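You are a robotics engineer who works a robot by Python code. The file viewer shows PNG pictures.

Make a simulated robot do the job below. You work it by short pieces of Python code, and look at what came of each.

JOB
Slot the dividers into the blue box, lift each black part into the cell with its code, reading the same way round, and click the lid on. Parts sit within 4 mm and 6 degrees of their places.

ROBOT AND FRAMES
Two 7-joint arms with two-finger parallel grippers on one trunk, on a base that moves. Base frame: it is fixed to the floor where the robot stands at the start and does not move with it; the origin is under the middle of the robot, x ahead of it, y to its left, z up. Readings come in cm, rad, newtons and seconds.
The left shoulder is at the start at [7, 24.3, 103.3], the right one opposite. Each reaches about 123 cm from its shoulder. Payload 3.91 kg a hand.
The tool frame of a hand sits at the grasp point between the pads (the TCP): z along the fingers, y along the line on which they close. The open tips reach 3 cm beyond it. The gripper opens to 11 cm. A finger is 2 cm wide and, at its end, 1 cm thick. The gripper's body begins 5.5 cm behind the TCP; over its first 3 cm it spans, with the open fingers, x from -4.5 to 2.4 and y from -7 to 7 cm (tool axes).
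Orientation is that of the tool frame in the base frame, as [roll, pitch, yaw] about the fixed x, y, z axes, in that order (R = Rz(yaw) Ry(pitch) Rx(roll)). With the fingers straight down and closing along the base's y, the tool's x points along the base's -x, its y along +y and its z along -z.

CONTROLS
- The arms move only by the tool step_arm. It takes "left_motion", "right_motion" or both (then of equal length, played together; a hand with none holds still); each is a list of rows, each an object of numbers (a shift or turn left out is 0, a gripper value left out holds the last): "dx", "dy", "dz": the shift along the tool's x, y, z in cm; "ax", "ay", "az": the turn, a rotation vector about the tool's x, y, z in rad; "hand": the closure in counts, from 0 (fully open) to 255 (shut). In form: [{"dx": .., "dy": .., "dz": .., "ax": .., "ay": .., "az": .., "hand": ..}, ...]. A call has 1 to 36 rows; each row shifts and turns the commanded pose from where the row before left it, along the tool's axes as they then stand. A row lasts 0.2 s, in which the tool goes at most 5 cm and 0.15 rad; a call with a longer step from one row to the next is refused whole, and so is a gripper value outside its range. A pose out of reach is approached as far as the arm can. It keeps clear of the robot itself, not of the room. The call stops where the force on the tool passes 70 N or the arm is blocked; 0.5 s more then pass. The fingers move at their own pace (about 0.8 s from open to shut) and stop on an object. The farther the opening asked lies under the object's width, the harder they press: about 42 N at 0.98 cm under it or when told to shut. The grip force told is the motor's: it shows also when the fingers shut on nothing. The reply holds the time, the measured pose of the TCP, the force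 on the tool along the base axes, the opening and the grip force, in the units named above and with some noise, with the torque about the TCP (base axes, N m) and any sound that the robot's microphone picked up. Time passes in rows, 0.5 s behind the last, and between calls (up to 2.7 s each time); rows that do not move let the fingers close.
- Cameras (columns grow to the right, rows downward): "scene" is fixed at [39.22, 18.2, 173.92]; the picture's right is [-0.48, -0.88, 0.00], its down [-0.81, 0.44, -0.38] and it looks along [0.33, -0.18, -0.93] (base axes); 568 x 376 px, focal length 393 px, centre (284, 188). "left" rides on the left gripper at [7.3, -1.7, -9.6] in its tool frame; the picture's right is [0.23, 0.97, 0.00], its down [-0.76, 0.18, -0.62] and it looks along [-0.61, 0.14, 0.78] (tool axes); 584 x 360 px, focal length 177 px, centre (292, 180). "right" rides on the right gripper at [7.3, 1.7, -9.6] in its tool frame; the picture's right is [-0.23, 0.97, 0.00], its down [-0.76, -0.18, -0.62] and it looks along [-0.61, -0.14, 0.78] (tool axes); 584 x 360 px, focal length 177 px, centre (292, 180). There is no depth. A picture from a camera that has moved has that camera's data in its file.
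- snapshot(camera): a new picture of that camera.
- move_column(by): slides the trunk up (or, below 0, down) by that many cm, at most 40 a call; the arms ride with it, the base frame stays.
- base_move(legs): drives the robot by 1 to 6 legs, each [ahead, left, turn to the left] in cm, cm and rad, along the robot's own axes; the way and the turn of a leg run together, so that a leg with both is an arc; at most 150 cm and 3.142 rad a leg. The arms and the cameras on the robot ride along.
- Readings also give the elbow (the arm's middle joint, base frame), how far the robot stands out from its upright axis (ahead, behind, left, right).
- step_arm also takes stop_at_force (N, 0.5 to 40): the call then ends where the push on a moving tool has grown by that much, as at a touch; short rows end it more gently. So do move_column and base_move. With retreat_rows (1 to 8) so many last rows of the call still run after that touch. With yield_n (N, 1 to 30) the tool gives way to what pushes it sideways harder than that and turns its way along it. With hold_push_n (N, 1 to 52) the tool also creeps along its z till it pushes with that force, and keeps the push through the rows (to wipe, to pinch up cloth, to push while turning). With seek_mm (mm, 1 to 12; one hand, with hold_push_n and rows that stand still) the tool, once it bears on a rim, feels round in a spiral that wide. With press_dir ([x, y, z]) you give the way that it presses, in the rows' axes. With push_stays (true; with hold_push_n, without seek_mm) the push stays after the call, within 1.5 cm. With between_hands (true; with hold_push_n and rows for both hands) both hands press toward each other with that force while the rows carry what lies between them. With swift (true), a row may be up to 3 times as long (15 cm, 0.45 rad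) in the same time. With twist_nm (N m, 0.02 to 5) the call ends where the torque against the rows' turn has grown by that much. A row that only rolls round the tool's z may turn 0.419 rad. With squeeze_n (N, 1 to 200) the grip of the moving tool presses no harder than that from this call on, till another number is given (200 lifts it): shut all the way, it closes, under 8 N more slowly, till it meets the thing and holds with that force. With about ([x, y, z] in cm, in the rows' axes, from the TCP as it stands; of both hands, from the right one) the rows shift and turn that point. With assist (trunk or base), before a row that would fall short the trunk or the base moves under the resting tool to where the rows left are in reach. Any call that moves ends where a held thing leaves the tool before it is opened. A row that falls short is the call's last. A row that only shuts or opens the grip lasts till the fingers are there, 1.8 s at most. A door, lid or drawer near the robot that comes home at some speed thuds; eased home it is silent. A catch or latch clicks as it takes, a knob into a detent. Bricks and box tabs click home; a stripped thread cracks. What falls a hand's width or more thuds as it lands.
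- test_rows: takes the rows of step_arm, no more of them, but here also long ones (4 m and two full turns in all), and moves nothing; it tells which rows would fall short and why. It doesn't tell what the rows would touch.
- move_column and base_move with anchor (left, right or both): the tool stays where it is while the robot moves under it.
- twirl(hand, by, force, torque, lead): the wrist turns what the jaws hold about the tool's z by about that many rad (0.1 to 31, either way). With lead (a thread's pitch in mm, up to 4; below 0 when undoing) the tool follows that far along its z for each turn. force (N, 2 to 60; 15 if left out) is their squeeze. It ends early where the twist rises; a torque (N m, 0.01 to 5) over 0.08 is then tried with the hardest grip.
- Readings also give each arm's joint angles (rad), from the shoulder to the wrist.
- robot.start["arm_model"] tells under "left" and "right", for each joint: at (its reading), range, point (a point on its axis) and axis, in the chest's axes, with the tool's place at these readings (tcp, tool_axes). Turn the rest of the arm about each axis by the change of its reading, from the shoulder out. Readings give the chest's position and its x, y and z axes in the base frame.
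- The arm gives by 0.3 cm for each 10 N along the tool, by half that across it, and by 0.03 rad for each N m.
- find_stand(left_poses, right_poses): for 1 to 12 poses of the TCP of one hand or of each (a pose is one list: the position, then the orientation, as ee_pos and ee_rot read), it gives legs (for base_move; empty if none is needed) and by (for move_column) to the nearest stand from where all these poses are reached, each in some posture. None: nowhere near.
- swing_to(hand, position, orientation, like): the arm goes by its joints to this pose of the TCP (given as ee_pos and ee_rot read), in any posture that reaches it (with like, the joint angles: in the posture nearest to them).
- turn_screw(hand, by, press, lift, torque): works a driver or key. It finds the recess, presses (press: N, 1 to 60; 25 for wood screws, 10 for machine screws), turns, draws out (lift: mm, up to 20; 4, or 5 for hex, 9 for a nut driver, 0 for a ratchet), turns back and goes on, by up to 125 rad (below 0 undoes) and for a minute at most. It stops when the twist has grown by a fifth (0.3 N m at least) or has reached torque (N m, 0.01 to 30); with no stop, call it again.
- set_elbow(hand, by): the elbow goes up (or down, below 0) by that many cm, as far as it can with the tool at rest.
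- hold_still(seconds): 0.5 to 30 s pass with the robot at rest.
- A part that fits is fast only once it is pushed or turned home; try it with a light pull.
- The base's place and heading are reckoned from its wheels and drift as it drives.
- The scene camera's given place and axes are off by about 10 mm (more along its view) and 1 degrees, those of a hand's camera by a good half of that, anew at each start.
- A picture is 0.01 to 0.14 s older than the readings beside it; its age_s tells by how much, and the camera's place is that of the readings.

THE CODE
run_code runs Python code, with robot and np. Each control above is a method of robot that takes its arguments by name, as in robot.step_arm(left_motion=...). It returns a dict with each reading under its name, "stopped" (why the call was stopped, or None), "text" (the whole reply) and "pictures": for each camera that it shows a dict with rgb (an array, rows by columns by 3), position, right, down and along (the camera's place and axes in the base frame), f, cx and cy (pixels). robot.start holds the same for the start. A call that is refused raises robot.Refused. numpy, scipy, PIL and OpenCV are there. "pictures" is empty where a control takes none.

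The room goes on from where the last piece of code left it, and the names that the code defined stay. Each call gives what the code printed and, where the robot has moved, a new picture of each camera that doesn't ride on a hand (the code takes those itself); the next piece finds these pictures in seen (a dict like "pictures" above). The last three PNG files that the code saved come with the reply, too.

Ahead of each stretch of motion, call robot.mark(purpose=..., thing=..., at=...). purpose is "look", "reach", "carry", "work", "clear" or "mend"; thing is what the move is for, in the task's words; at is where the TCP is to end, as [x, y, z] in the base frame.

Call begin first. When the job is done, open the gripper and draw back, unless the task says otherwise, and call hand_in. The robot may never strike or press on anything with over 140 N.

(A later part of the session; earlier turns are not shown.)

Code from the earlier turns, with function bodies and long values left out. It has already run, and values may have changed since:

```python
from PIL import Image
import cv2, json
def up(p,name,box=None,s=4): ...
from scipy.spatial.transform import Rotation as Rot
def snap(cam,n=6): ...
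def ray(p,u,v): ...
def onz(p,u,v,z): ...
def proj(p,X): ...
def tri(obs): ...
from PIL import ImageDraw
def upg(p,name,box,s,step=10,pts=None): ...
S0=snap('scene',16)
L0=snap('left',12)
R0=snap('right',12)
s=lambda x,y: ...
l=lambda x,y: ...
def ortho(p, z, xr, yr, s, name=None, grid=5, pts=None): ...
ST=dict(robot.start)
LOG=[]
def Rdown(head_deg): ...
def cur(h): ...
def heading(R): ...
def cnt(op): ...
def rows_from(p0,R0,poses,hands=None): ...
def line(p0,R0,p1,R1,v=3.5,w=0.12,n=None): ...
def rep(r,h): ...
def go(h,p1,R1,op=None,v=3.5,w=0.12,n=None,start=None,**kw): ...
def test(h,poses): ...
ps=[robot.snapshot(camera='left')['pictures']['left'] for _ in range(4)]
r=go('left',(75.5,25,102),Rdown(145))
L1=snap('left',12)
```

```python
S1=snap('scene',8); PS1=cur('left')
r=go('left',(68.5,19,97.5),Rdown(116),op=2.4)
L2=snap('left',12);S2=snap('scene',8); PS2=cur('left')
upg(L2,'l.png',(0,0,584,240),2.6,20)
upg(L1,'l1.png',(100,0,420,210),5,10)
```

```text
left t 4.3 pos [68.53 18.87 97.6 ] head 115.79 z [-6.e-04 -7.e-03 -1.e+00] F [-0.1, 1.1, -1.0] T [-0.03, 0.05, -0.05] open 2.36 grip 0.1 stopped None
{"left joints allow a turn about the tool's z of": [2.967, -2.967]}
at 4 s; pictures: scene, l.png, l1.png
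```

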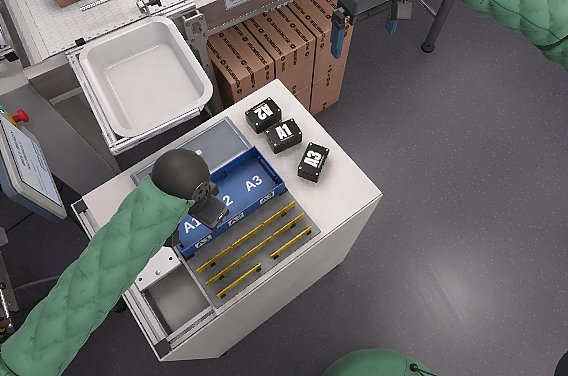

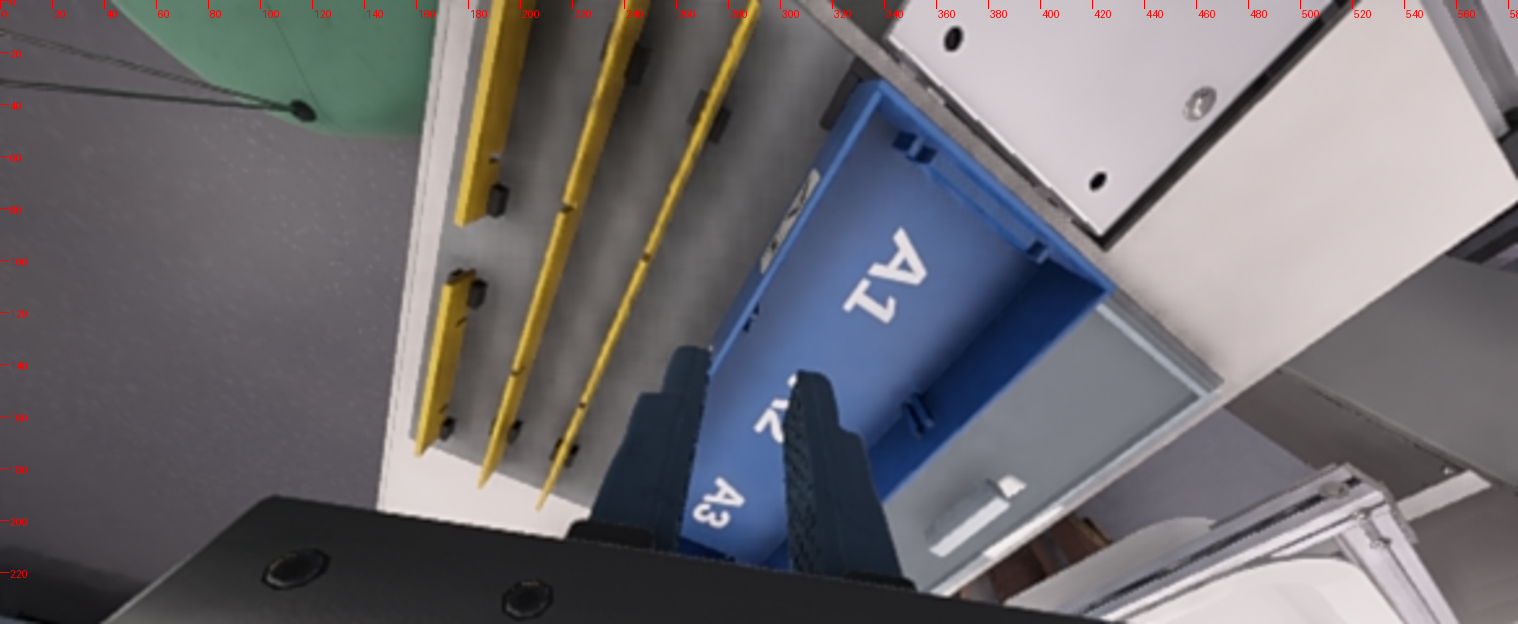

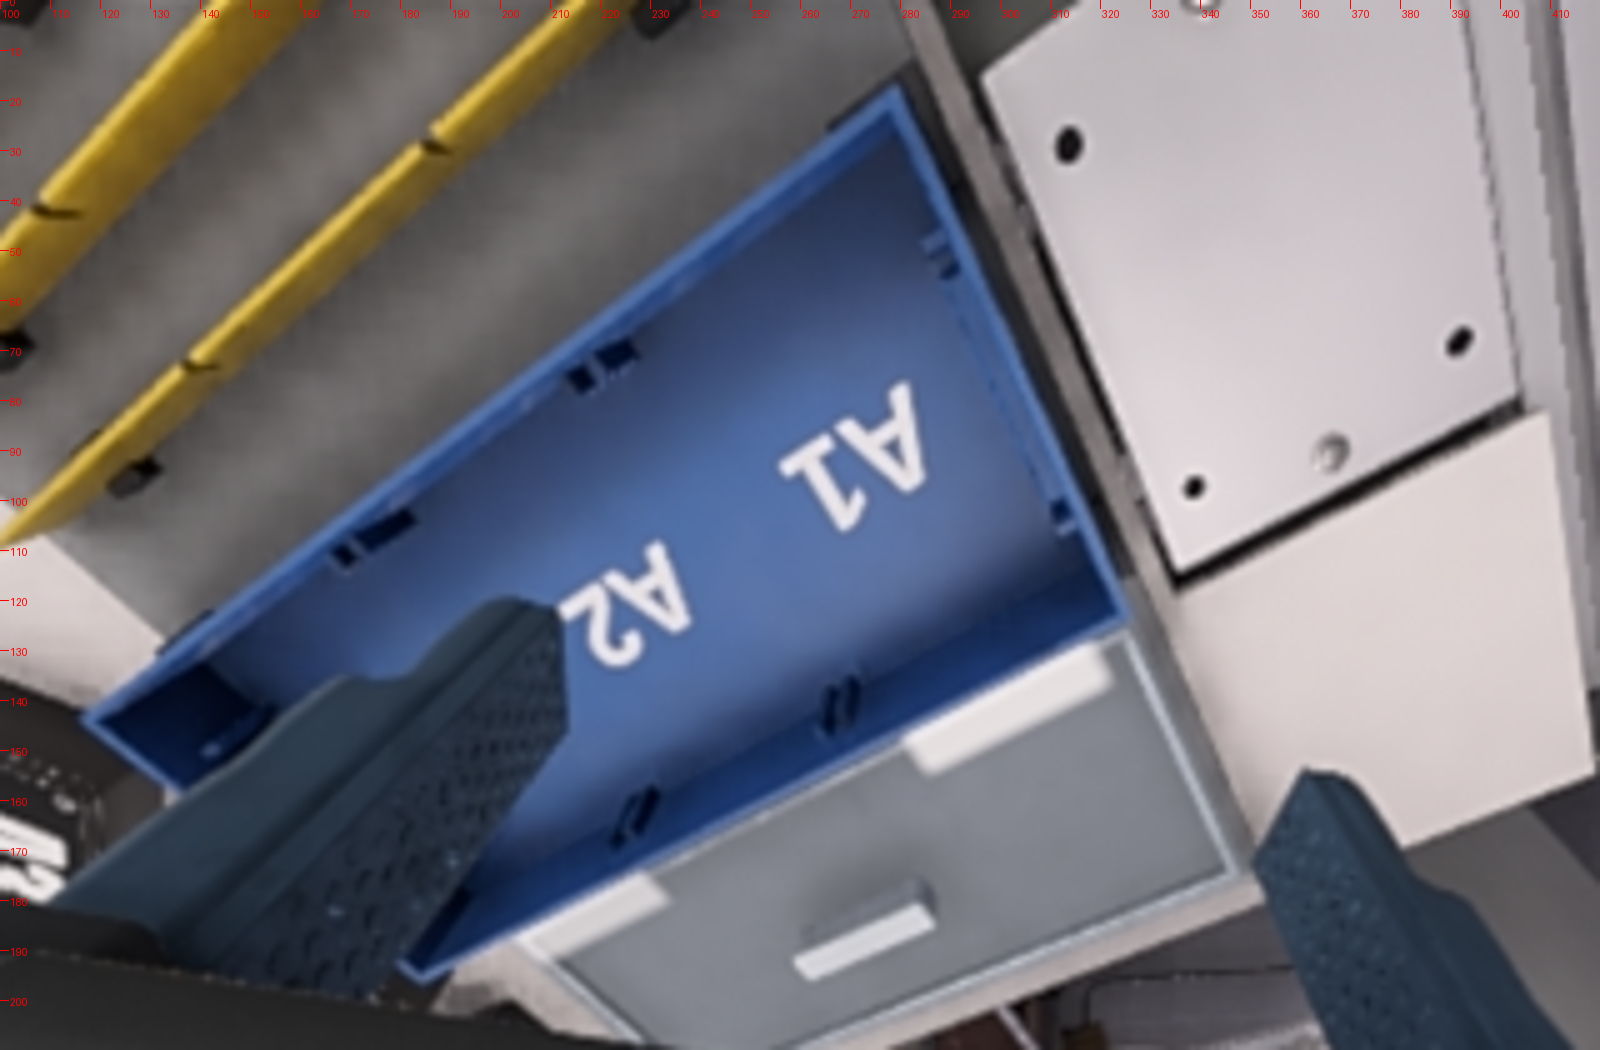

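```python
upg(L2,'l.png',(300,0,480,140),8,10)
upg(L2,'l1.png',(150,0,390,220),6,10)
upg(L1,'l2.png',(20,0,240,130),7,10)
```

```text
at 4 s; pictures: l.png, l1.png, l2.png
```

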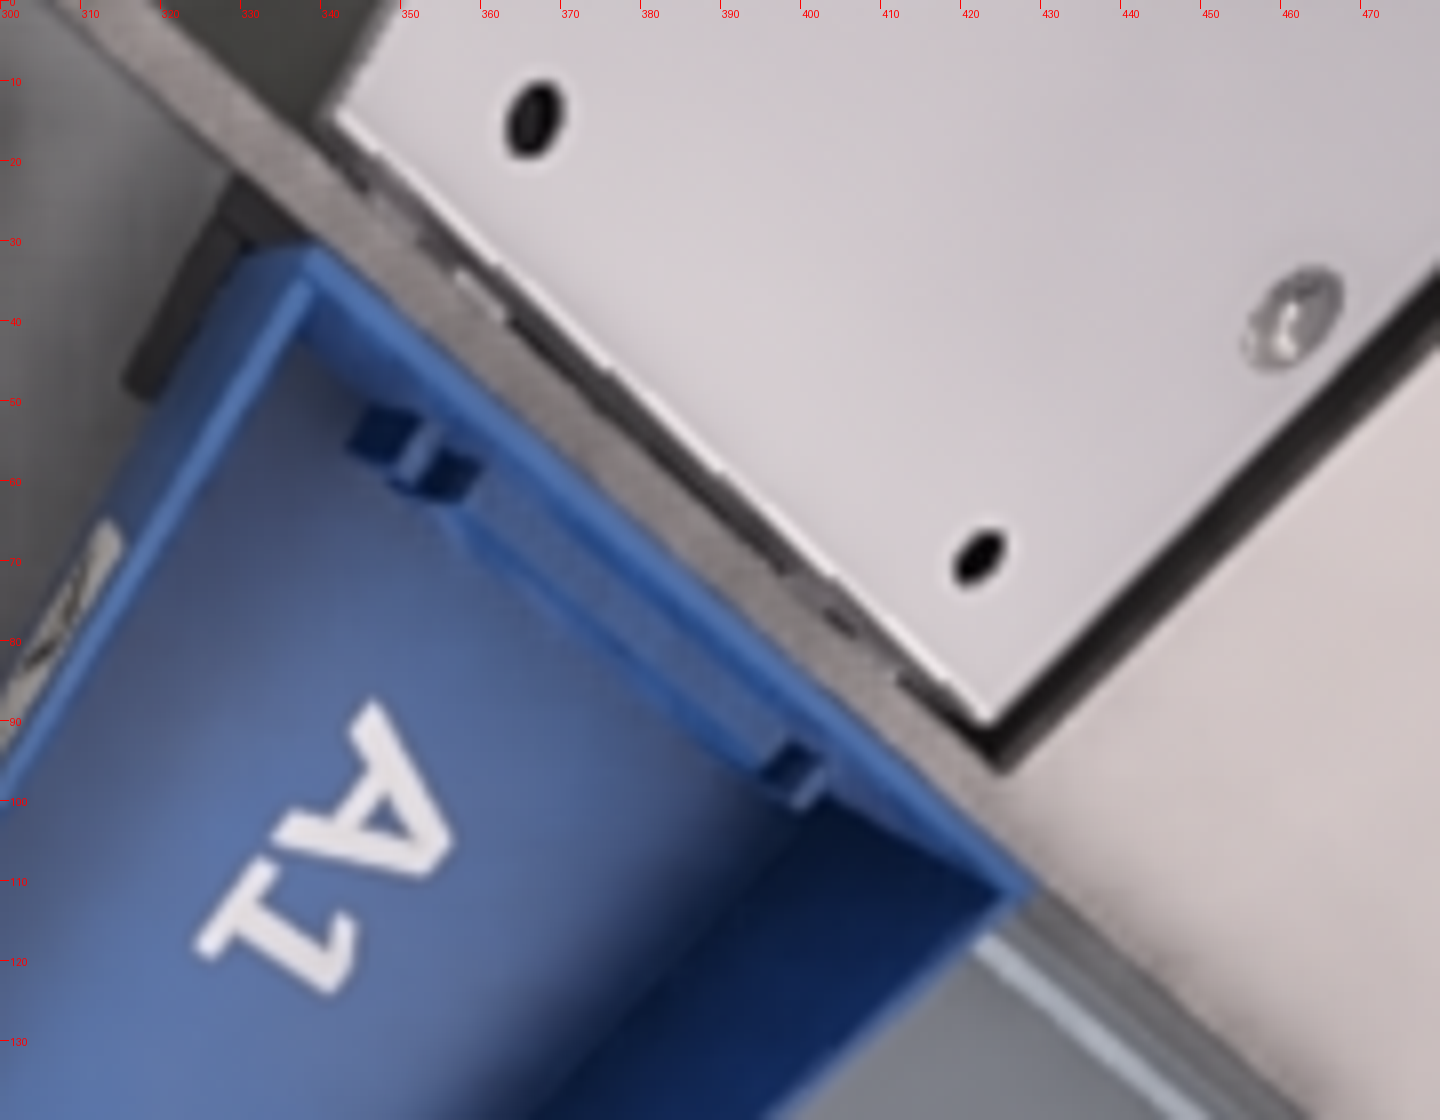

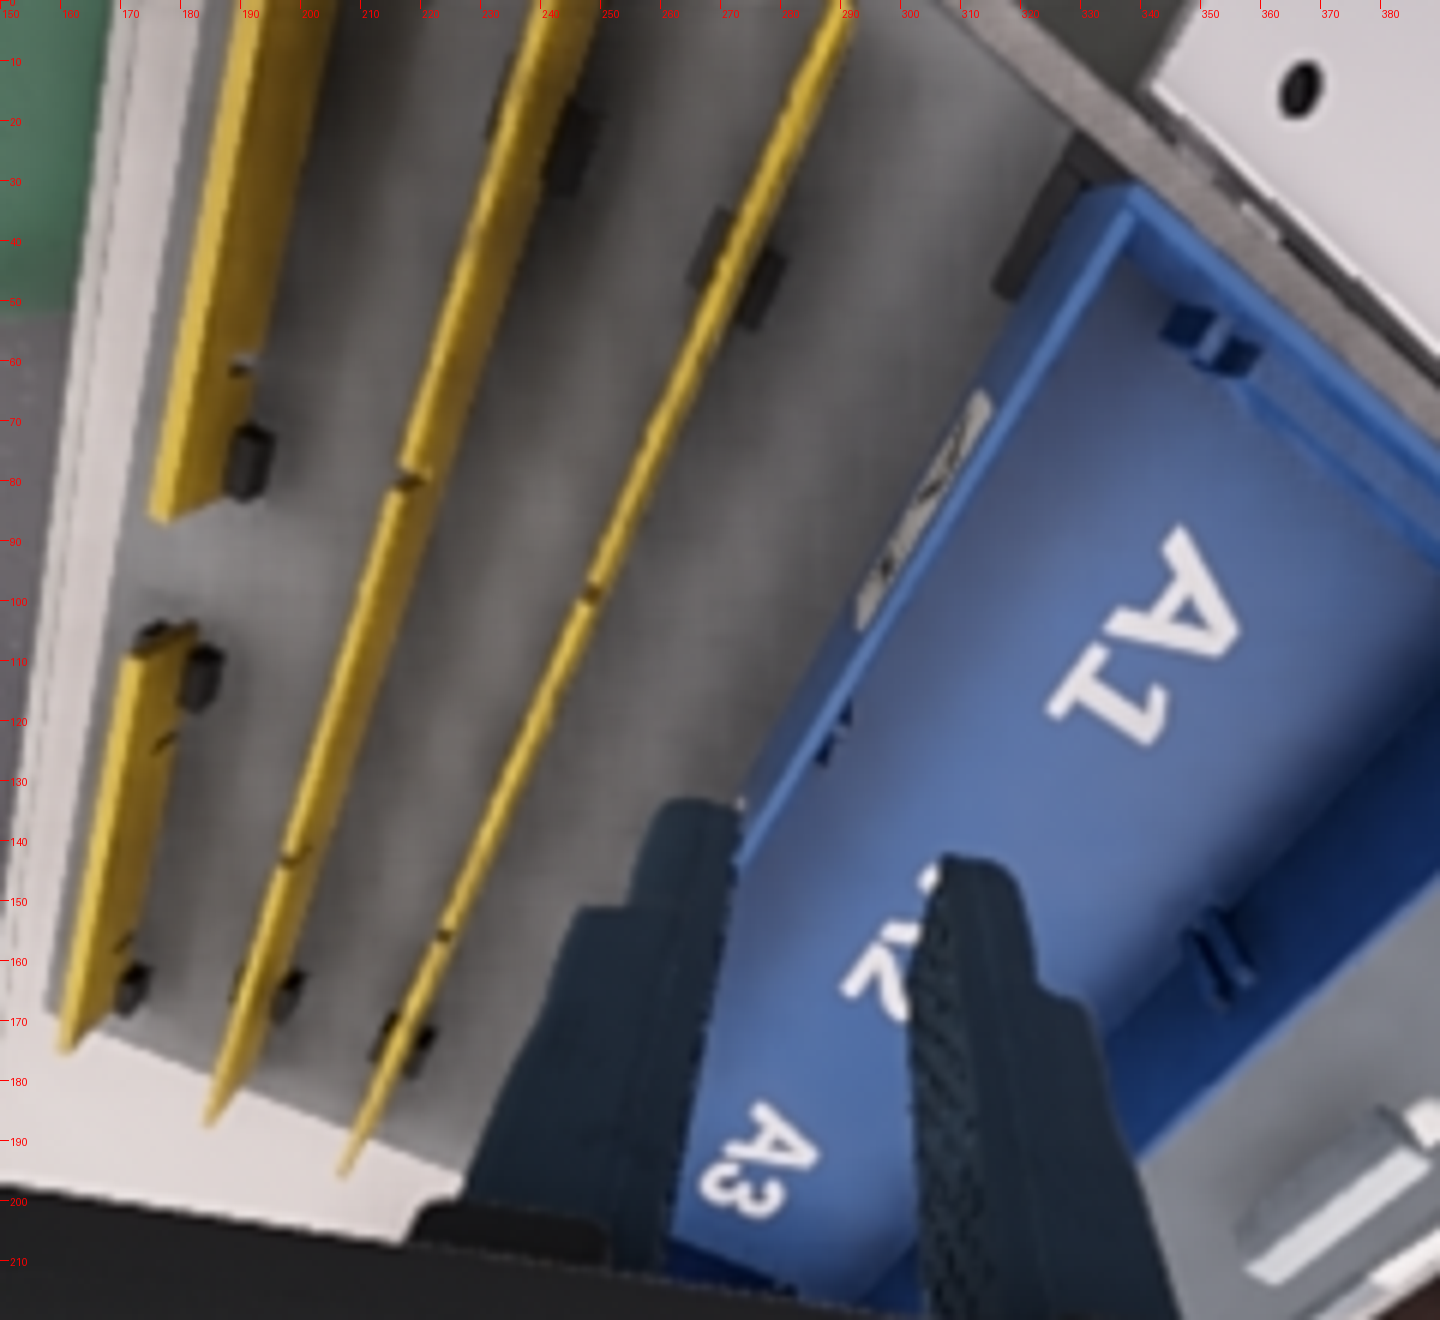

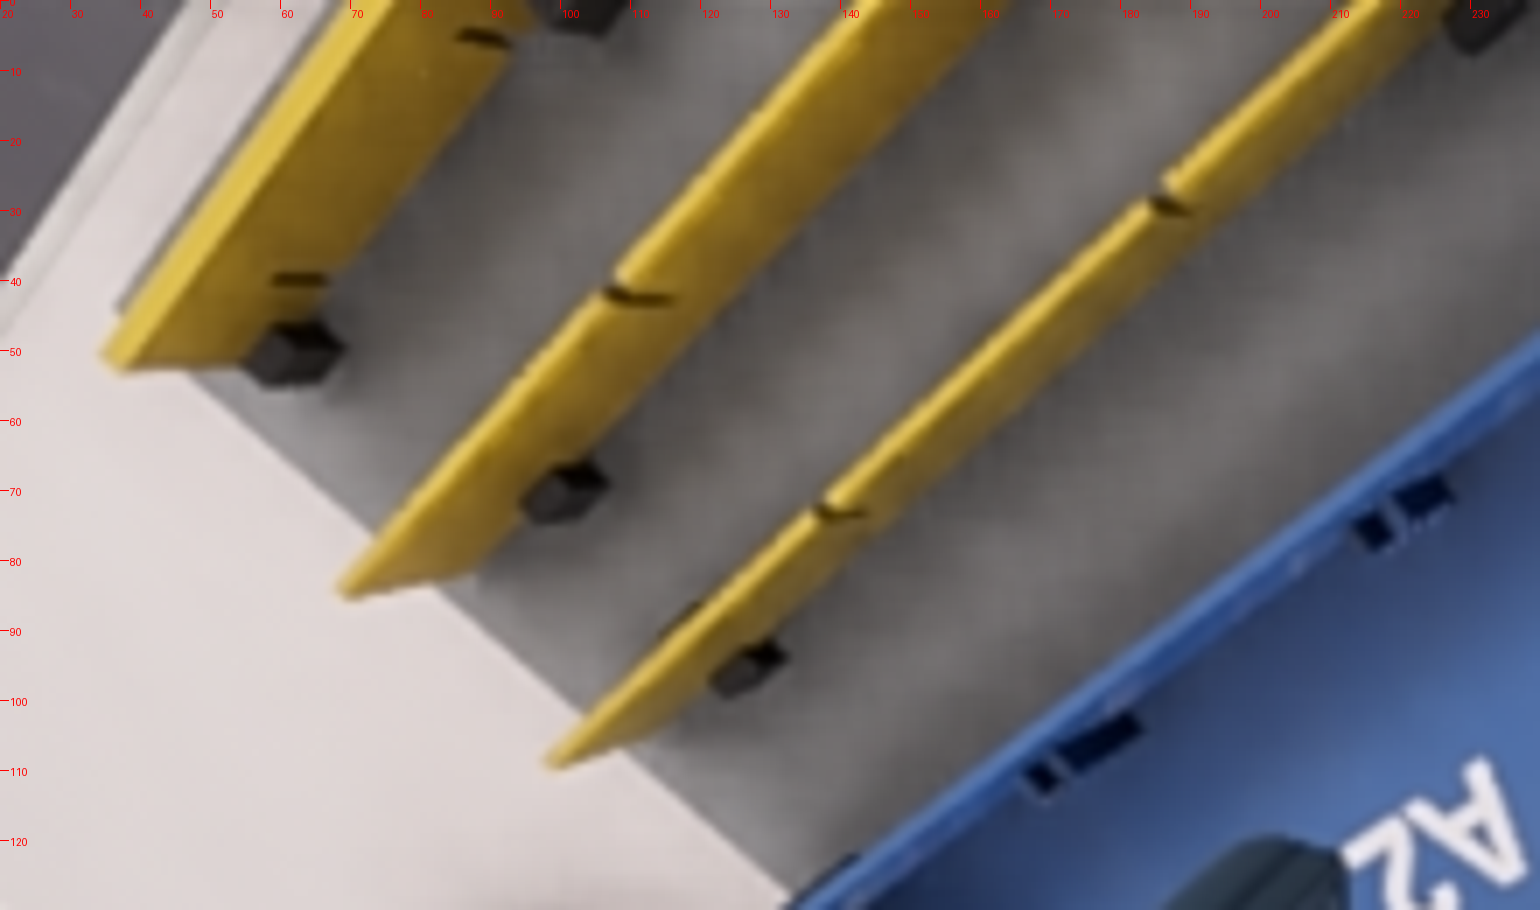

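```python
from scipy.optimize import least_squares
V={'S0':(S0,'S'),'R0':(R0,'R'),'L0':(L0,'L'),'L1':(L1,'L'),'L2':(L2,'L')}
mk=lambda n,ox,oy,sc:(lambda x,y:(n,ox+x/sc,oy+y/sc))
s=mk('S0',120,90,6);sd=mk('S0',180,190,9);sb=mk('S0',145,135,9);r_=mk('R0',300,0,5);l0=mk('L0',0,0,4);l1=mk('L1',100,0,5);l1d=mk('L1',20,0,7);l2=mk('L2',300,0,8);l2d=mk('L2',150,0,6)
OB={'A3a':[s(1146,323),r_(190,359)],'A3b':[s(1244,358),r_(117,280)],'A3c':[s(1181,503),r_(260,93)],'A3d':[s(1082,467),r_(332,190),l1(65,802)],
'A1fl':[s(884,250),r_(371,529),l0(128,121)],'A1fr':[s(1033,180),r_(215,559)],'A1nr':[s(1080,258),r_(214,463)],'A1nl':[s(931,329),r_(378,429)],
'A2fl':[s(763,137),r_(399,671),l0(301,361)],'A2fr':[s(894,53),r_(260,713),l0(120,345)],'A2nr':[s(953,121),r_(247,640),l0(27,218)],'A2nl':[s(822,204),r_(393,594),l0(226,238)],
'boxfr':[sb(987,95),r_(522,442),l0(188,52),l1(418,984)],'boxnr':[sb(1257,424),r_(524,60),l1(80,718)],'boxfl':[sb(88,678),l0(1088,157),l1(1128,620),l2(1037,890)],'boxnl':[sb(333,1060),l1(897,83),l2(312,243)],
'hfl':[s(358,433),l0(822,377),r_(908,478),l1(936,922)],'hfr':[s(478,356),l0(679,362),r_(752,532),l1(809,982),l2d(1277,1286)],'hnr':[s(494,377),l0(670,327),r_(750,508),l1(793,960),l2d(1247,1270)],'hnl':[s(373,455),l0(818,340),r_(905,455),l1(921,900)],
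'hole1':[s(184,824),l0(1176,160),l1(1194,487),l2(979,558)],'hole2':[s(6,942),l0(1368,184),l1(1460,341)],'holeNR':[s(303,1011),l1(1069,145),l2(534,119)],
'screwF':[s(81,862),l0(1269,204),l1(1330,452),l2(1293,319)],
'd1sl':[sd(462,503),l1d(1160,192),l2d(590,594)],'d1sr':[sd(746,303),l1d(824,503),l2d(444,935)],'d1r':[sd(1033,100),l1d(549,764),l2d(342,1177)],
'd2sl':[sd(543,617),l2d(402,478)],'d2sr':[sd(829,411),l1d(614,284),l2d(287,860)],'d2r':[sd(1118,205),l1d(342,592),l2d(208,1127)],
'sLr':[sd(727,661),l2d(159,520)],'sRl':[sd(815,595),l2d(130,657)],'sRr':[sd(1185,328),l1d(110,364),l2d(64,1053)],
'tA1a':[sb(378,880),l1(903,388),l2(362,712)],'tA1b':[sb(512,782),l1(785,468),l2(203,955)],
'tA2a':[sb(667,688),l1(657,546)],'tA3a':[sb(937,503),r_(668,150),l2d(757,1106)]}
def corr(p,c):
    A=np.array([p['right'],p['down'],p['along']]).T
    U,_,Vt=np.linalg.svd(A);A=U@Vt
    q=dict(p); q['position']=np.array(p['position'])+A@c[:3]; B=A@Rot.from_rotvec(c[3:6]).as_matrix()
    q['right'],q['down'],q['along']=B.T
    if len(c)>6: q['f']=p['f']*(1+c[6])
    return q
def BA(OB,V,extra=None,fs=1e-4,verbose=True):
    names=list(OB); X0=np.array([tri([(V[n][0],u,v) for n,u,v in OB[k]])[0] for k in names])
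    sig={'S':[1,1,1.5,.0175,.0175,.0175,fs],'L':[.5,.5,.5,.01,.01,.01,fs],'R':[.5,.5,.5,.01,.01,.01,fs]}
    vn=[n for n in V if V[n][1]!='S']
    def unpack(x):
        C={k:x[7*i:7*i+7] for i,k in enumerate('SLR')}; E={n:x[21+6*i:27+6*i] for i,n in enumerate(vn)}
        return C,E,dict(zip(names,x[21+6*len(vn):].reshape(-1,3)))
    def cams(C,E): return {n:(corr(corr(p,E[n]),C[k]) if n in E else corr(p,C[k])) for n,(p,k) in V.items()}
    def res(x):
        C,E,X=unpack(x); cs=cams(C,E); o=[]
        for k in names:
            for n,u,v in OB[k]: o+=list((proj(cs[n],X[k])-[u,v])/0.35)
        for k in C:o+=list(C[k]/sig[k])
        for n in E:o+=list(E[n]/np.array([.025]*3+[.001]*3))
        if extra:o+=list(extra(C,X))
        return np.array(o)
    sol=least_squares(res,np.r_[np.zeros(21+6*len(vn)),X0.ravel()],loss='soft_l1',f_scale=2,x_scale='jac')
    C,E,X=unpack(sol.x);cs=cams(C,E)
    sd_=np.sqrt(np.diag(np.linalg.inv(sol.jac.T@sol.jac))); Cs,_,Xs=unpack(sd_)
    print('cost',sol.cost,len(sol.fun)-len(sol.x))
    for k in C: print(k,C[k].round(4),Cs[k].round(4))
    if verbose:
        for k in names: print(k,X[k].round(2),Xs[k].round(2),' '.join('%s:%.1f'%(n,np.linalg.norm(proj(cs[n],X[k])-[u,v])) for n,u,v in OB[k]))
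    return C,X,cs
np.set_printoptions(suppress=True,linewidth=200)
C,X,cs=BA(OB,V)
_=BA(OB,V,fs=0.02,verbose=False)
```

```text
cost 47.72686287641142 111
S [0.3198 0.2922 1.1059 0.0047 0.0119 0.0141 0.    ] [0.5284 0.4738 0.5603 0.0045 0.0061 0.0054 0.0001]
L [ 0.2995  0.3069  0.7821  0.0035 -0.0027  0.0008  0.    ] [0.1257 0.2946 0.4042 0.0036 0.0049 0.0049 0.0001]
R [-0.2271 -0.0071 -0.7663  0.0051  0.0046 -0.0103 -0.    ] [0.4    0.3951 0.4346 0.0073 0.007  0.0055 0.0001]
A3a [ 77.25 -11.93  86.01] [0.31 0.41 0.57] S0:0.0 R0:0.0
A3b [ 73.91 -14.58  86.04] [0.31 0.42 0.57] S0:0.3 R0:0.2
A3c [69.61 -8.98 85.74] [0.28 0.39 0.55] S0:0.2 R0:0.1
A3d [72.95 -6.36 85.65] [0.27 0.37 0.54] S0:0.1 R0:0.1 L1:0.1
A1fl [85.87 -4.18 85.68] [0.31 0.37 0.55] S0:0.2 R0:0.1 L0:0.1
A1fr [ 85.58 -11.28  85.99] [0.34 0.42 0.59] S0:0.1 R0:0.1
A1nr [ 81.42 -11.14  85.84] [0.32 0.41 0.58] S0:0.2 R0:0.2
A1nl [81.7  -4.09 85.46] [0.29 0.36 0.57] S0:0.1 R0:0.1
A2fl [93.35 -2.33 85.59] [0.34 0.37 0.56] S0:0.3 R0:0.1 L0:0.1
A2fr [94.31 -9.26 85.63] [0.37 0.42 0.55] S0:0.4 R0:0.4 L0:0.0
A2nr [90.05 -9.84 85.6 ] [0.35 0.42 0.55] S0:0.2 R0:0.1 L0:0.1
A2nl [89.13 -2.95 85.59] [0.32 0.37 0.55] S0:0.2 R0:0.4 L0:0.3
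boxfr [82.99  0.93 87.63] [0.27 0.32 0.54] S0:0.4 R0:0.4 L0:0.7 L1:0.7
boxnr [70.79 -0.76 87.47] [0.24 0.33 0.53] S0:0.3 R0:0.4 L1:0.1
boxfl [79.31 28.73 87.57] [0.16 0.14 0.57] S0:0.5 L0:1.4 L1:0.6 L2:0.2
boxnl [67.09 27.19 87.59] [0.11 0.12 0.58] S0:0.2 L1:0.2 L2:0.1
hfl [88.91 18.92 85.55] [0.26 0.23 0.6 ] S0:0.6 L0:1.1 R0:0.5 L1:0.3
hfr [89.87 13.   85.42] [0.27 0.27 0.58] S0:0.3 L0:0.0 R0:0.1 L1:0.3 L2:0.2
hnr [88.74 12.78 85.22] [0.27 0.26 0.58] S0:0.3 L0:0.8 R0:0.4 L1:0.4 L2:0.4
hnl [87.82 18.68 85.22] [0.25 0.23 0.6 ] S0:0.1 L0:0.5 R0:0.2 L1:0.4
hole1 [78.64 31.96 81.19] [0.16 0.13 0.62] S0:0.1 L0:0.4 L1:0.1 L2:0.1
hole2 [77.6  39.96 81.12] [0.15 0.12 0.66] S0:0.1 L0:0.5 L1:0.4
holeNR [69.26 30.74 81.26] [0.11 0.12 0.63] S0:0.3 L1:0.1 L2:0.0
screwF [79.19 36.09 81.24] [0.16 0.12 0.63] S0:0.3 L0:0.2 L1:0.2 L2:0.1
d1sl [63.88 17.1  85.29] [0.14 0.21 0.57] S0:0.1 L1:0.2 L2:0.2
d1sr [65.    8.38 85.19] [0.18 0.27 0.55] S0:0.1 L1:0.2 L2:0.2
d1r [66.25 -0.93 85.03] [0.23 0.34 0.54] S0:0.2 L1:0.0 L2:0.1
d2sl [60.29 16.64 85.19] [0.14 0.21 0.57] S0:0.1 L2:0.0
d2sr [61.44  7.88 85.15] [0.18 0.27 0.55] S0:0.2 L1:0.1 L2:0.2
d2r [62.67 -1.42 85.02] [0.23 0.34 0.54] S0:0.0 L1:0.0 L2:0.1
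sLr [57.09 13.16 85.12] [0.17 0.24 0.55] S0:0.1 L2:0.1
sRl [57.46 10.44 85.36] [0.18 0.26 0.54] S0:0.1 L2:0.1
sRr [58.96 -1.25 85.02] [0.23 0.34 0.53] S0:0.1 L1:0.2 L2:0.2
tA1a [72.53 24.67 82.62] [0.15 0.15 0.64] S0:0.6 L1:0.1 L2:0.3
tA1b [73.12 20.59 83.04] [0.17 0.19 0.63] S0:0.1 L1:0.5 L2:0.4
tA2a [73.62 15.84 82.83] [0.18 0.23 0.62] S0:0.1 L1:0.1
tA3a [74.69  7.12 83.02] [0.22 0.29 0.57] S0:0.2 R0:0.1 L2:0.2
cost 43.15066973455043 111
S [ 0.3072  0.3378 -0.0728  0.0047  0.0112  0.0153  0.0128] [0.5522 0.4934 1.1349 0.0046 0.0063 0.0054 0.0124]
L [ 0.3132  0.2895  0.46    0.0024 -0.0027  0.002   0.0095] [0.1282 0.2814 0.3701 0.0036 0.0048 0.005  0.0049]
R [ 0.0187  0.0268 -0.2481  0.0046 -0.0015 -0.0109 -0.0237] [0.3971 0.3982 0.4137 0.0073 0.0075 0.0054 0.0126]
at 4 s; pictures: none, as the robot has not moved
```

```python
def gam(p,g=0.55):
    q=dict(p);q['rgb']=(255*(p['rgb']/255.)**g).astype(np.uint8);return q
upg(gam(L1),'l.png',(150,105,400,200),6,10)
upg(gam(L2),'l1.png',(210,120,360,235),9,10)
upg(gam(L0),'l2.png',(0,100,520,320),3,20)
p,R=PS2
TC={'L':dict(L2,position=R.T@(L2['position']-p),right=R.T@L2['right'],down=R.T@L2['down'],along=R.T@L2['along'])}
print({k:v for k,v in TC['L'].items() if k!='rgb'})
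for cam in (TC['L'],corr(TC['L'],C['L'])):
    print([proj(cam,[x,y,3]).round(1) for x,y in [(1,-5.5),(-1,-5.5),(1,5.5),(-1,5.5),(1,-1.18),(1,1.18),(-1,1.18)]])
```

```text
{'position': array([ 7.3593361 , -1.63665487, -9.50850845]), 'right': array([0.22674433, 0.97390548, 0.00284078]), 'down': array([-0.76119774,  0.17901988, -0.62339123]), 'along': array([-0.60769666,  0.13922615,  0.7818651 ]), 'f': 177.4, 'cx': 292.0, 'cy': 180.0, 'age_s': 0.036}
[array([222. , 130.6]), array([222.3, 153.6]), array([359.2, 159.6]), array([349. , 178.2]), array([279.5, 142.8]), array([308.9, 149. ]), array([302.3, 169.2])]
[array([213.9, 123.9]), array([215. , 148.9]), array([359.6, 155.1]), array([348.9, 175.1]), array([275.1, 137. ]), array([306.3, 143.7]), array([299.6, 165.4])]
at 4 s; pictures: l.png, l1.png, l2.png
```

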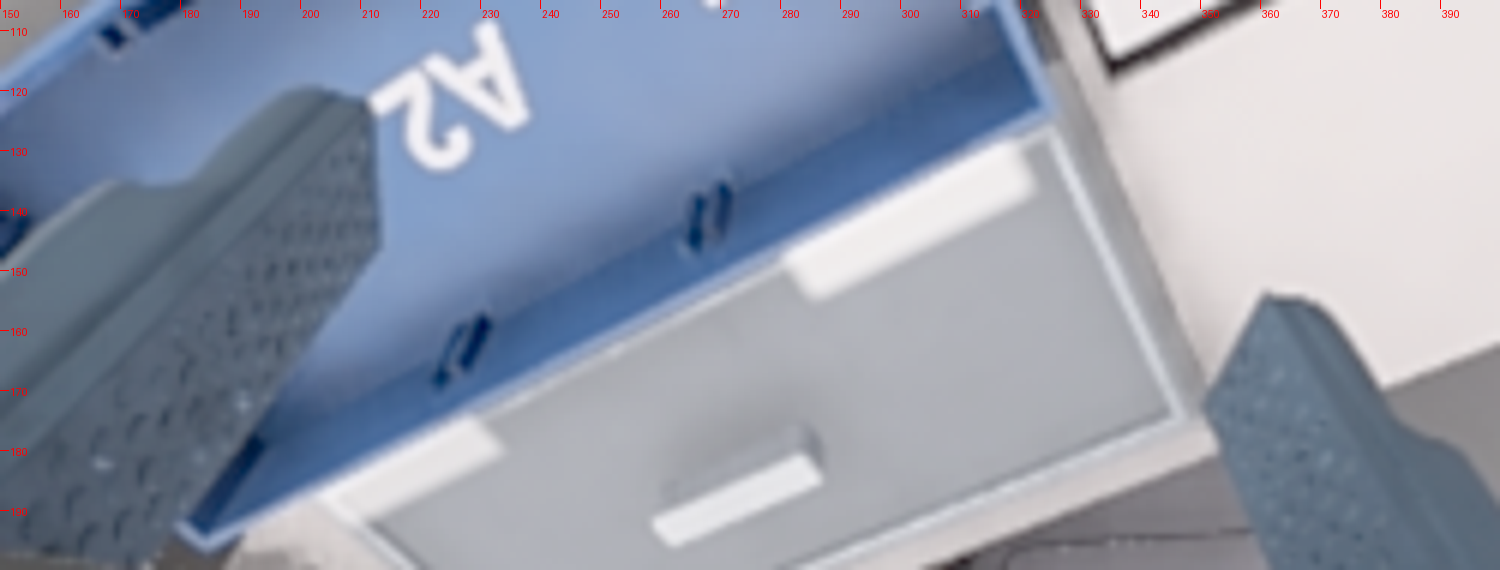

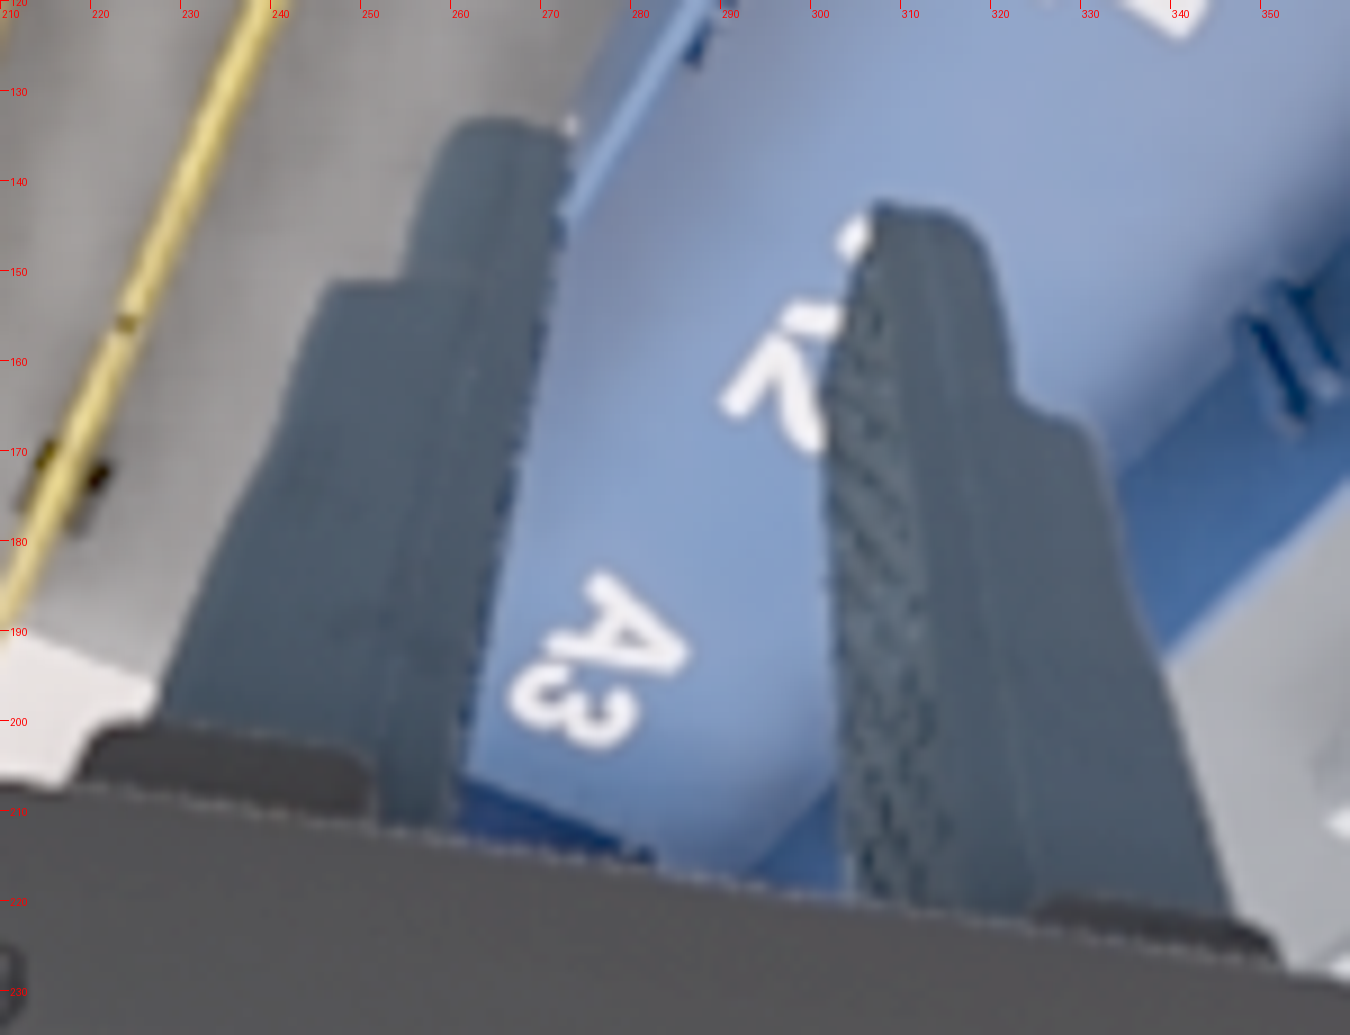

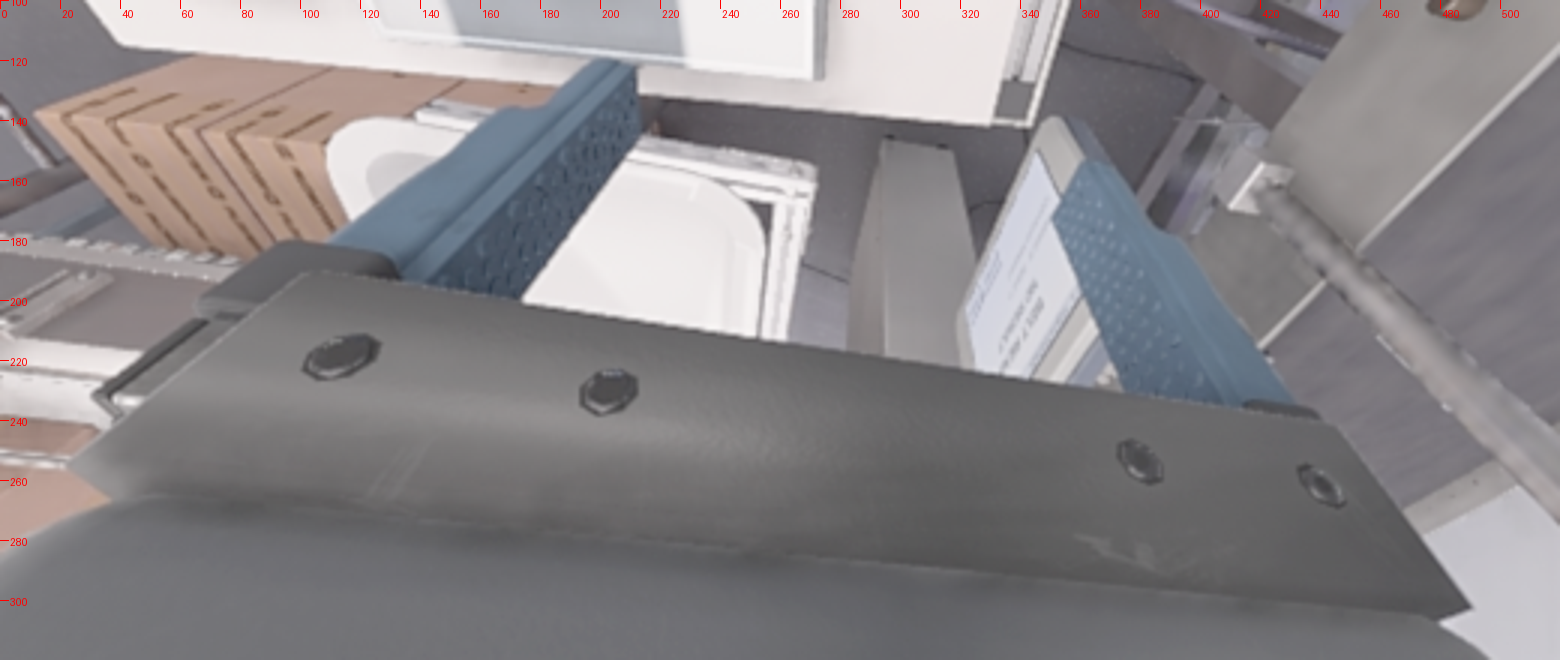

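```python
q=snap('left',12);print(q['position'],q['along'],L2['position'],L2['along'])
a=cv2.cvtColor(q['rgb'],cv2.COLOR_RGB2GRAY)[:130,150:470].astype(np.float32);b=cv2.cvtColor(L2['rgb'],cv2.COLOR_RGB2GRAY)[:130,150:470].astype(np.float32)
print(cv2.phaseCorrelate(a,b))
for pic,(p,R) in ((L1,PS1),(L2,PS2),(L0,(np.array(robot.start['left_ee_pos']),Rot.from_euler('xyz',robot.start['left_ee_rot']).as_matrix())),(R0,(np.array(robot.start['right_ee_pos']),Rot.from_euler('xyz',robot.start['right_ee_rot']).as_matrix())),(snap('right',1),cur('right'))):
    print(R.T@(pic['position']-p),R.T@pic['along'],R.T@pic['right'])
print(robot.test_rows(left_motion=[dict(dx=0.1)]))
```

```text
[ 63.86  24.85 107.07] [ 0.3893 -0.492  -0.7787] [ 63.86  24.85 107.07] [ 0.3893 -0.492  -0.7787]
((-0.00833092722811557, 0.49370842843205764), 1.0023443445452938)
[ 7.39408459 -1.66558191 -9.62207618] [-0.60746958  0.14214373  0.7815001 ] [0.22853269 0.97355306 0.00047325]
[ 7.3593361  -1.63665487 -9.50850845] [-0.60769666  0.13922615  0.7818651 ] [0.22674433 0.97390548 0.00284078]
[ 7.17814061 -1.66990601 -9.55467484] [-0.60867824  0.14262243  0.78049982] [ 0.22737769  0.97376522 -0.00062235]
[ 7.13847211  1.73955584 -9.51740833] [-0.60659716 -0.1416314   0.78226362] [-0.22897829  0.97336449 -0.00125258]
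[ 7.1184762   1.74951798 -9.5274542 ] [-0.60589749 -0.14192969  0.7827651 ] [-0.22897879  0.97336579 -0.00075258]
{'stopped': None, 'text': 'every row is in reach', 'every row is in reach': '', 'pictures': {}}
at 4 s; pictures: scene
```

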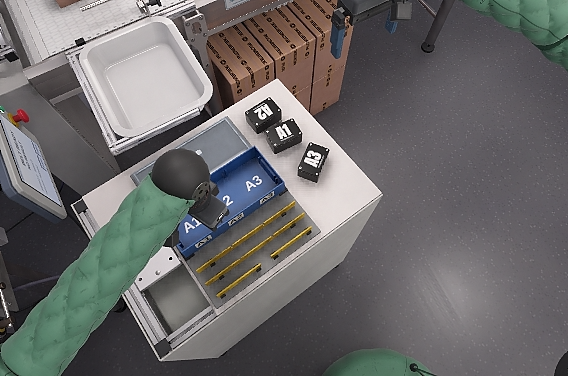

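```python
def nominal(side):
    sg=1 if side=='L' else -1
    al=np.array([-0.6075,0.1415*sg,0.7816]);ri=np.array([0.2272*sg,0.9738,0]);al/=np.linalg.norm(al);ri-=al*(ri@al);ri/=np.linalg.norm(ri)
    return dict(position=np.array([7.3,-1.7*sg,-9.6]),right=ri,down=np.cross(al,ri),along=al,f=177.4,cx=292.,cy=180.)
NOM={'L':nominal('L'),'R':nominal('R')}
def from_ee(pic,pose,side):
    p,R=pose;n=NOM[side];return dict(pic,position=p+R@n['position'],right=R@n['right'],down=R@n['down'],along=R@n['along'])
def ee_from(pic,side):
    n=NOM[side];A=np.array([pic['right'],pic['down'],pic['along']]).T;B=np.array([n['right'],n['down'],n['along']]).T
    U,_,Vt=np.linalg.svd(A@B.T);R=U@Vt;return np.array(pic['position'])-R@n['position'],R
FING={'L':[((1,-5.5),(212.2,122.0)),((-1,-5.5),(213.7,146)),((1,5.5),(361,153.7)),((-1,5.5),(350.6,172)),((1,-1.18),(273.6,135.5)),((1,1.18),(307.2,142.3)),((-1,1.18),(301.2,163))]}
def fing_res(C,X):
    o=[]
    for k,F in FING.items():
        cam=corr(NOM[k],C[k])
        f=lambda t:np.r_[np.concatenate([(proj(cam,[x*t[0],y+np.sign(y)*t[2],t[1]])-uv)/0.5 for (x,y),uv in F]),(t[0]-0.95)/.1,(t[1]-3)/.1,t[2]/0.05]
        t=np.array([.95,3.,0]);r0=f(t);J=np.array([(f(t+e*.01)-r0)/.01 for e in np.eye(3)]).T
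        dt=np.linalg.lstsq(J,-r0,rcond=None)[0];o+=list(r0+J@dt); fing_res.t=t+dt
    lev=[['boxfr','boxnr','boxfl','boxnl'],['d1sl','d1sr','d2sl','d2sr','d1r','d2r','sLr','sRl','sRr'],['hole1','hole2','holeNR'],[k for k in X if k[:2] in('A1','A2','A3')]]
    for g in lev:
        z=np.array([X[k][2] for k in g]);o+=list((z-z.mean())/0.08)
    return o
C,X,cs=BA(OB,V,fing_res);print(fing_res.t)
PS0=(np.array(robot.start['left_ee_pos']),Rot.from_euler('xyz',robot.start['left_ee_rot']).as_matrix())
V2=dict(V,L0=(from_ee(L0,PS0,'L'),'L'),L1=(from_ee(L1,PS1,'L'),'L'),L2=(from_ee(L2,PS2,'L'),'L'))
C2,X2,cs2=BA(OB,V2,fing_res,verbose=False);print(fing_res.t)
for k in ('boxnl','boxfr','d1sl','d1sr'):print(k,X2[k])
```

```text
cost 58.858987844085064 156
S [0.7079 0.4174 1.0365 0.0068 0.0088 0.0149 0.    ] [0.4735 0.3881 0.3682 0.004  0.0054 0.0025 0.0001]
L [ 0.3624  0.3627  0.8928  0.0034 -0.0052  0.0002  0.    ] [0.0488 0.0725 0.1143 0.0025 0.0032 0.0019 0.0001]
R [-0.4094  0.1944 -0.7623  0.0054  0.0039 -0.0118 -0.    ] [0.3032 0.3207 0.2538 0.0065 0.0052 0.0037 0.0001]
A3a [ 77.42 -12.14  85.59] [0.13 0.23 0.2 ] S0:0.3 R0:0.2
A3b [ 74.06 -14.81  85.59] [0.13 0.24 0.2 ] S0:0.4 R0:0.3
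A3c [69.69 -9.18 85.56] [0.11 0.21 0.2 ] S0:0.1 R0:0.1
A3d [73.03 -6.55 85.55] [0.1  0.2  0.19] S0:0.2 R0:0.1 L1:0.1
A1fl [86.   -4.38 85.58] [0.13 0.2  0.19] S0:0.3 R0:0.1 L0:0.1
A1fr [ 85.84 -11.49  85.58] [0.15 0.23 0.2 ] S0:0.3 R0:0.2
A1nr [ 81.6  -11.34  85.57] [0.14 0.23 0.2 ] S0:0.2 R0:0.2
A1nl [81.78 -4.3  85.51] [0.13 0.2  0.2 ] S0:0.4 R0:0.2
A2fl [93.51 -2.49 85.53] [0.15 0.2  0.19] S0:0.3 R0:0.3 L0:0.1
A2fr [94.46 -9.46 85.56] [0.16 0.23 0.19] S0:0.4 R0:0.4 L0:0.0
A2nr [ 90.18 -10.04  85.54] [0.15 0.23 0.19] S0:0.1 R0:0.1 L0:0.1
A2nl [89.27 -3.12 85.52] [0.14 0.19 0.19] S0:0.2 R0:0.4 L0:0.4
boxfr [83.11  0.75 87.5 ] [0.11 0.17 0.18] S0:0.4 R0:0.4 L0:0.7 L1:0.7
boxnr [70.87 -0.93 87.38] [0.09 0.18 0.18] S0:0.3 R0:0.4 L1:0.2
boxfl [79.44 28.67 87.42] [0.07 0.06 0.18] S0:0.6 L0:1.7 L1:0.6 L2:0.2
boxnl [67.19 27.15 87.42] [0.04 0.05 0.19] S0:0.1 L1:0.3 L2:0.2
hfl [89.06 18.83 85.42] [0.13 0.1  0.22] S0:0.6 L0:1.1 R0:0.6 L1:0.3
hfr [90.03 12.89 85.29] [0.12 0.12 0.2 ] S0:0.3 L0:0.1 R0:0.1 L1:0.4 L2:0.2
hnr [88.89 12.67 85.09] [0.12 0.13 0.2 ] S0:0.2 L0:0.8 R0:0.4 L1:0.4 L2:0.3
hnl [87.97 18.6  85.08] [0.12 0.1  0.22] S0:0.2 L0:0.5 R0:0.2 L1:0.4
hole1 [78.78 31.91 80.99] [0.09 0.06 0.23] S0:0.2 L0:0.3 L1:0.1 L2:0.1
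hole2 [77.74 39.94 80.98] [0.09 0.07 0.24] S0:0.1 L0:0.5 L1:0.3
holeNR [69.37 30.72 81.  ] [0.06 0.06 0.24] S0:0.2 L1:0.1 L2:0.0
screwF [79.34 36.06 81.03] [0.09 0.07 0.24] S0:0.3 L0:0.1 L1:0.1 L2:0.1
d1sl [63.93 16.97 85.04] [0.05 0.09 0.2 ] S0:0.1 L1:0.3 L2:0.3
d1sr [65.06  8.22 85.03] [0.07 0.13 0.19] S0:0.1 L1:0.2 L2:0.2
d1r [66.31 -1.04 84.98] [0.09 0.18 0.19] S0:0.1 L1:0.0 L2:0.1
d2sl [60.34 16.53 85.01] [0.06 0.09 0.2 ] S0:0.1 L2:0.1
d2sr [61.48  7.74 85.02] [0.07 0.13 0.19] S0:0.1 L1:0.1 L2:0.1
d2r [62.72 -1.53 84.98] [0.09 0.19 0.19] S0:0.2 L1:0.1 L2:0.0
sLr [57.12 13.05 85.  ] [0.08 0.11 0.19] S0:0.2 L2:0.1
sRl [57.46 10.24 85.08] [0.08 0.13 0.2 ] S0:0.4 L2:0.2
sRr [59.   -1.36 84.98] [0.1  0.18 0.19] S0:0.2 L1:0.2 L2:0.2
tA1a [72.64 24.6  82.42] [0.08 0.07 0.32] S0:0.5 L1:0.1 L2:0.3
tA1b [73.24 20.5  82.85] [0.09 0.09 0.31] S0:0.1 L1:0.5 L2:0.4
tA2a [73.73 15.73 82.67] [0.08 0.12 0.3 ] S0:0.1 L1:0.1
tA3a [74.78  6.99 82.88] [0.09 0.14 0.21] S0:0.2 R0:0.1 L2:0.2
[0.93089831 3.00544289 0.08299624]
cost 58.0497669209574 156
S [0.4053 0.4953 1.3373 0.0083 0.0114 0.0146 0.    ] [0.4668 0.387  0.3615 0.004  0.0054 0.0025 0.0001]
L [ 0.3933  0.3365  0.8633  0.0012 -0.0069 -0.0016  0.    ] [0.0484 0.0722 0.1146 0.0024 0.0032 0.0019 0.0001]
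R [-0.1896  0.1534 -0.8294  0.0052  0.0035 -0.0124 -0.    ] [0.2938 0.317  0.2547 0.0065 0.0052 0.0037 0.0001]
[0.93372316 3.00422941 0.08892938]
boxnl [67.20082712 27.05895186 87.65065984]
boxfr [82.99123084  0.81173823 87.78428829]
d1sl [63.96922815 16.94926832 85.27416211]
d1sr [65.08670637  8.25245684 85.27094545]
at 4 s; pictures: none, as the robot has not moved
```

```python
robot.mark(purpose='reach',thing='long divider',at=[64.5,12.6,86.3])
r=go('left',(64.5,12.6,90.5),Rdown(97.5))
L3=snap('left',12);S3=snap('scene',8); PS3=cur('left')
p,R=ee_from(L3,'L');print(p,heading(R),R[:,2])
upg(L3,'l.png',(0,0,584,240),2.6,20)
upg(gam(L3,.7),'l1.png',(170,0,390,220),6,10)
upg(gam(L3,.7),'l2.png',(340,0,584,240),6,10)
```

```text
left t 6.2 pos [64.69 12.91 90.38] head 97.57 z [-0.0051  0.0034 -1.    ] F [-0.8, 0.2, -0.1] T [-0.01, 0.0, 0.03] open 2.36 grip 0.1 stopped None
{"left joints allow a turn about the tool's z of": [2.793, -3.142]}
[64.68948463 12.9053243  90.400513  ] 97.64336464490461 [-0.00170311  0.00357239 -0.99999217]
at 6 s; pictures: scene, l.png, l1.png, l2.png
```

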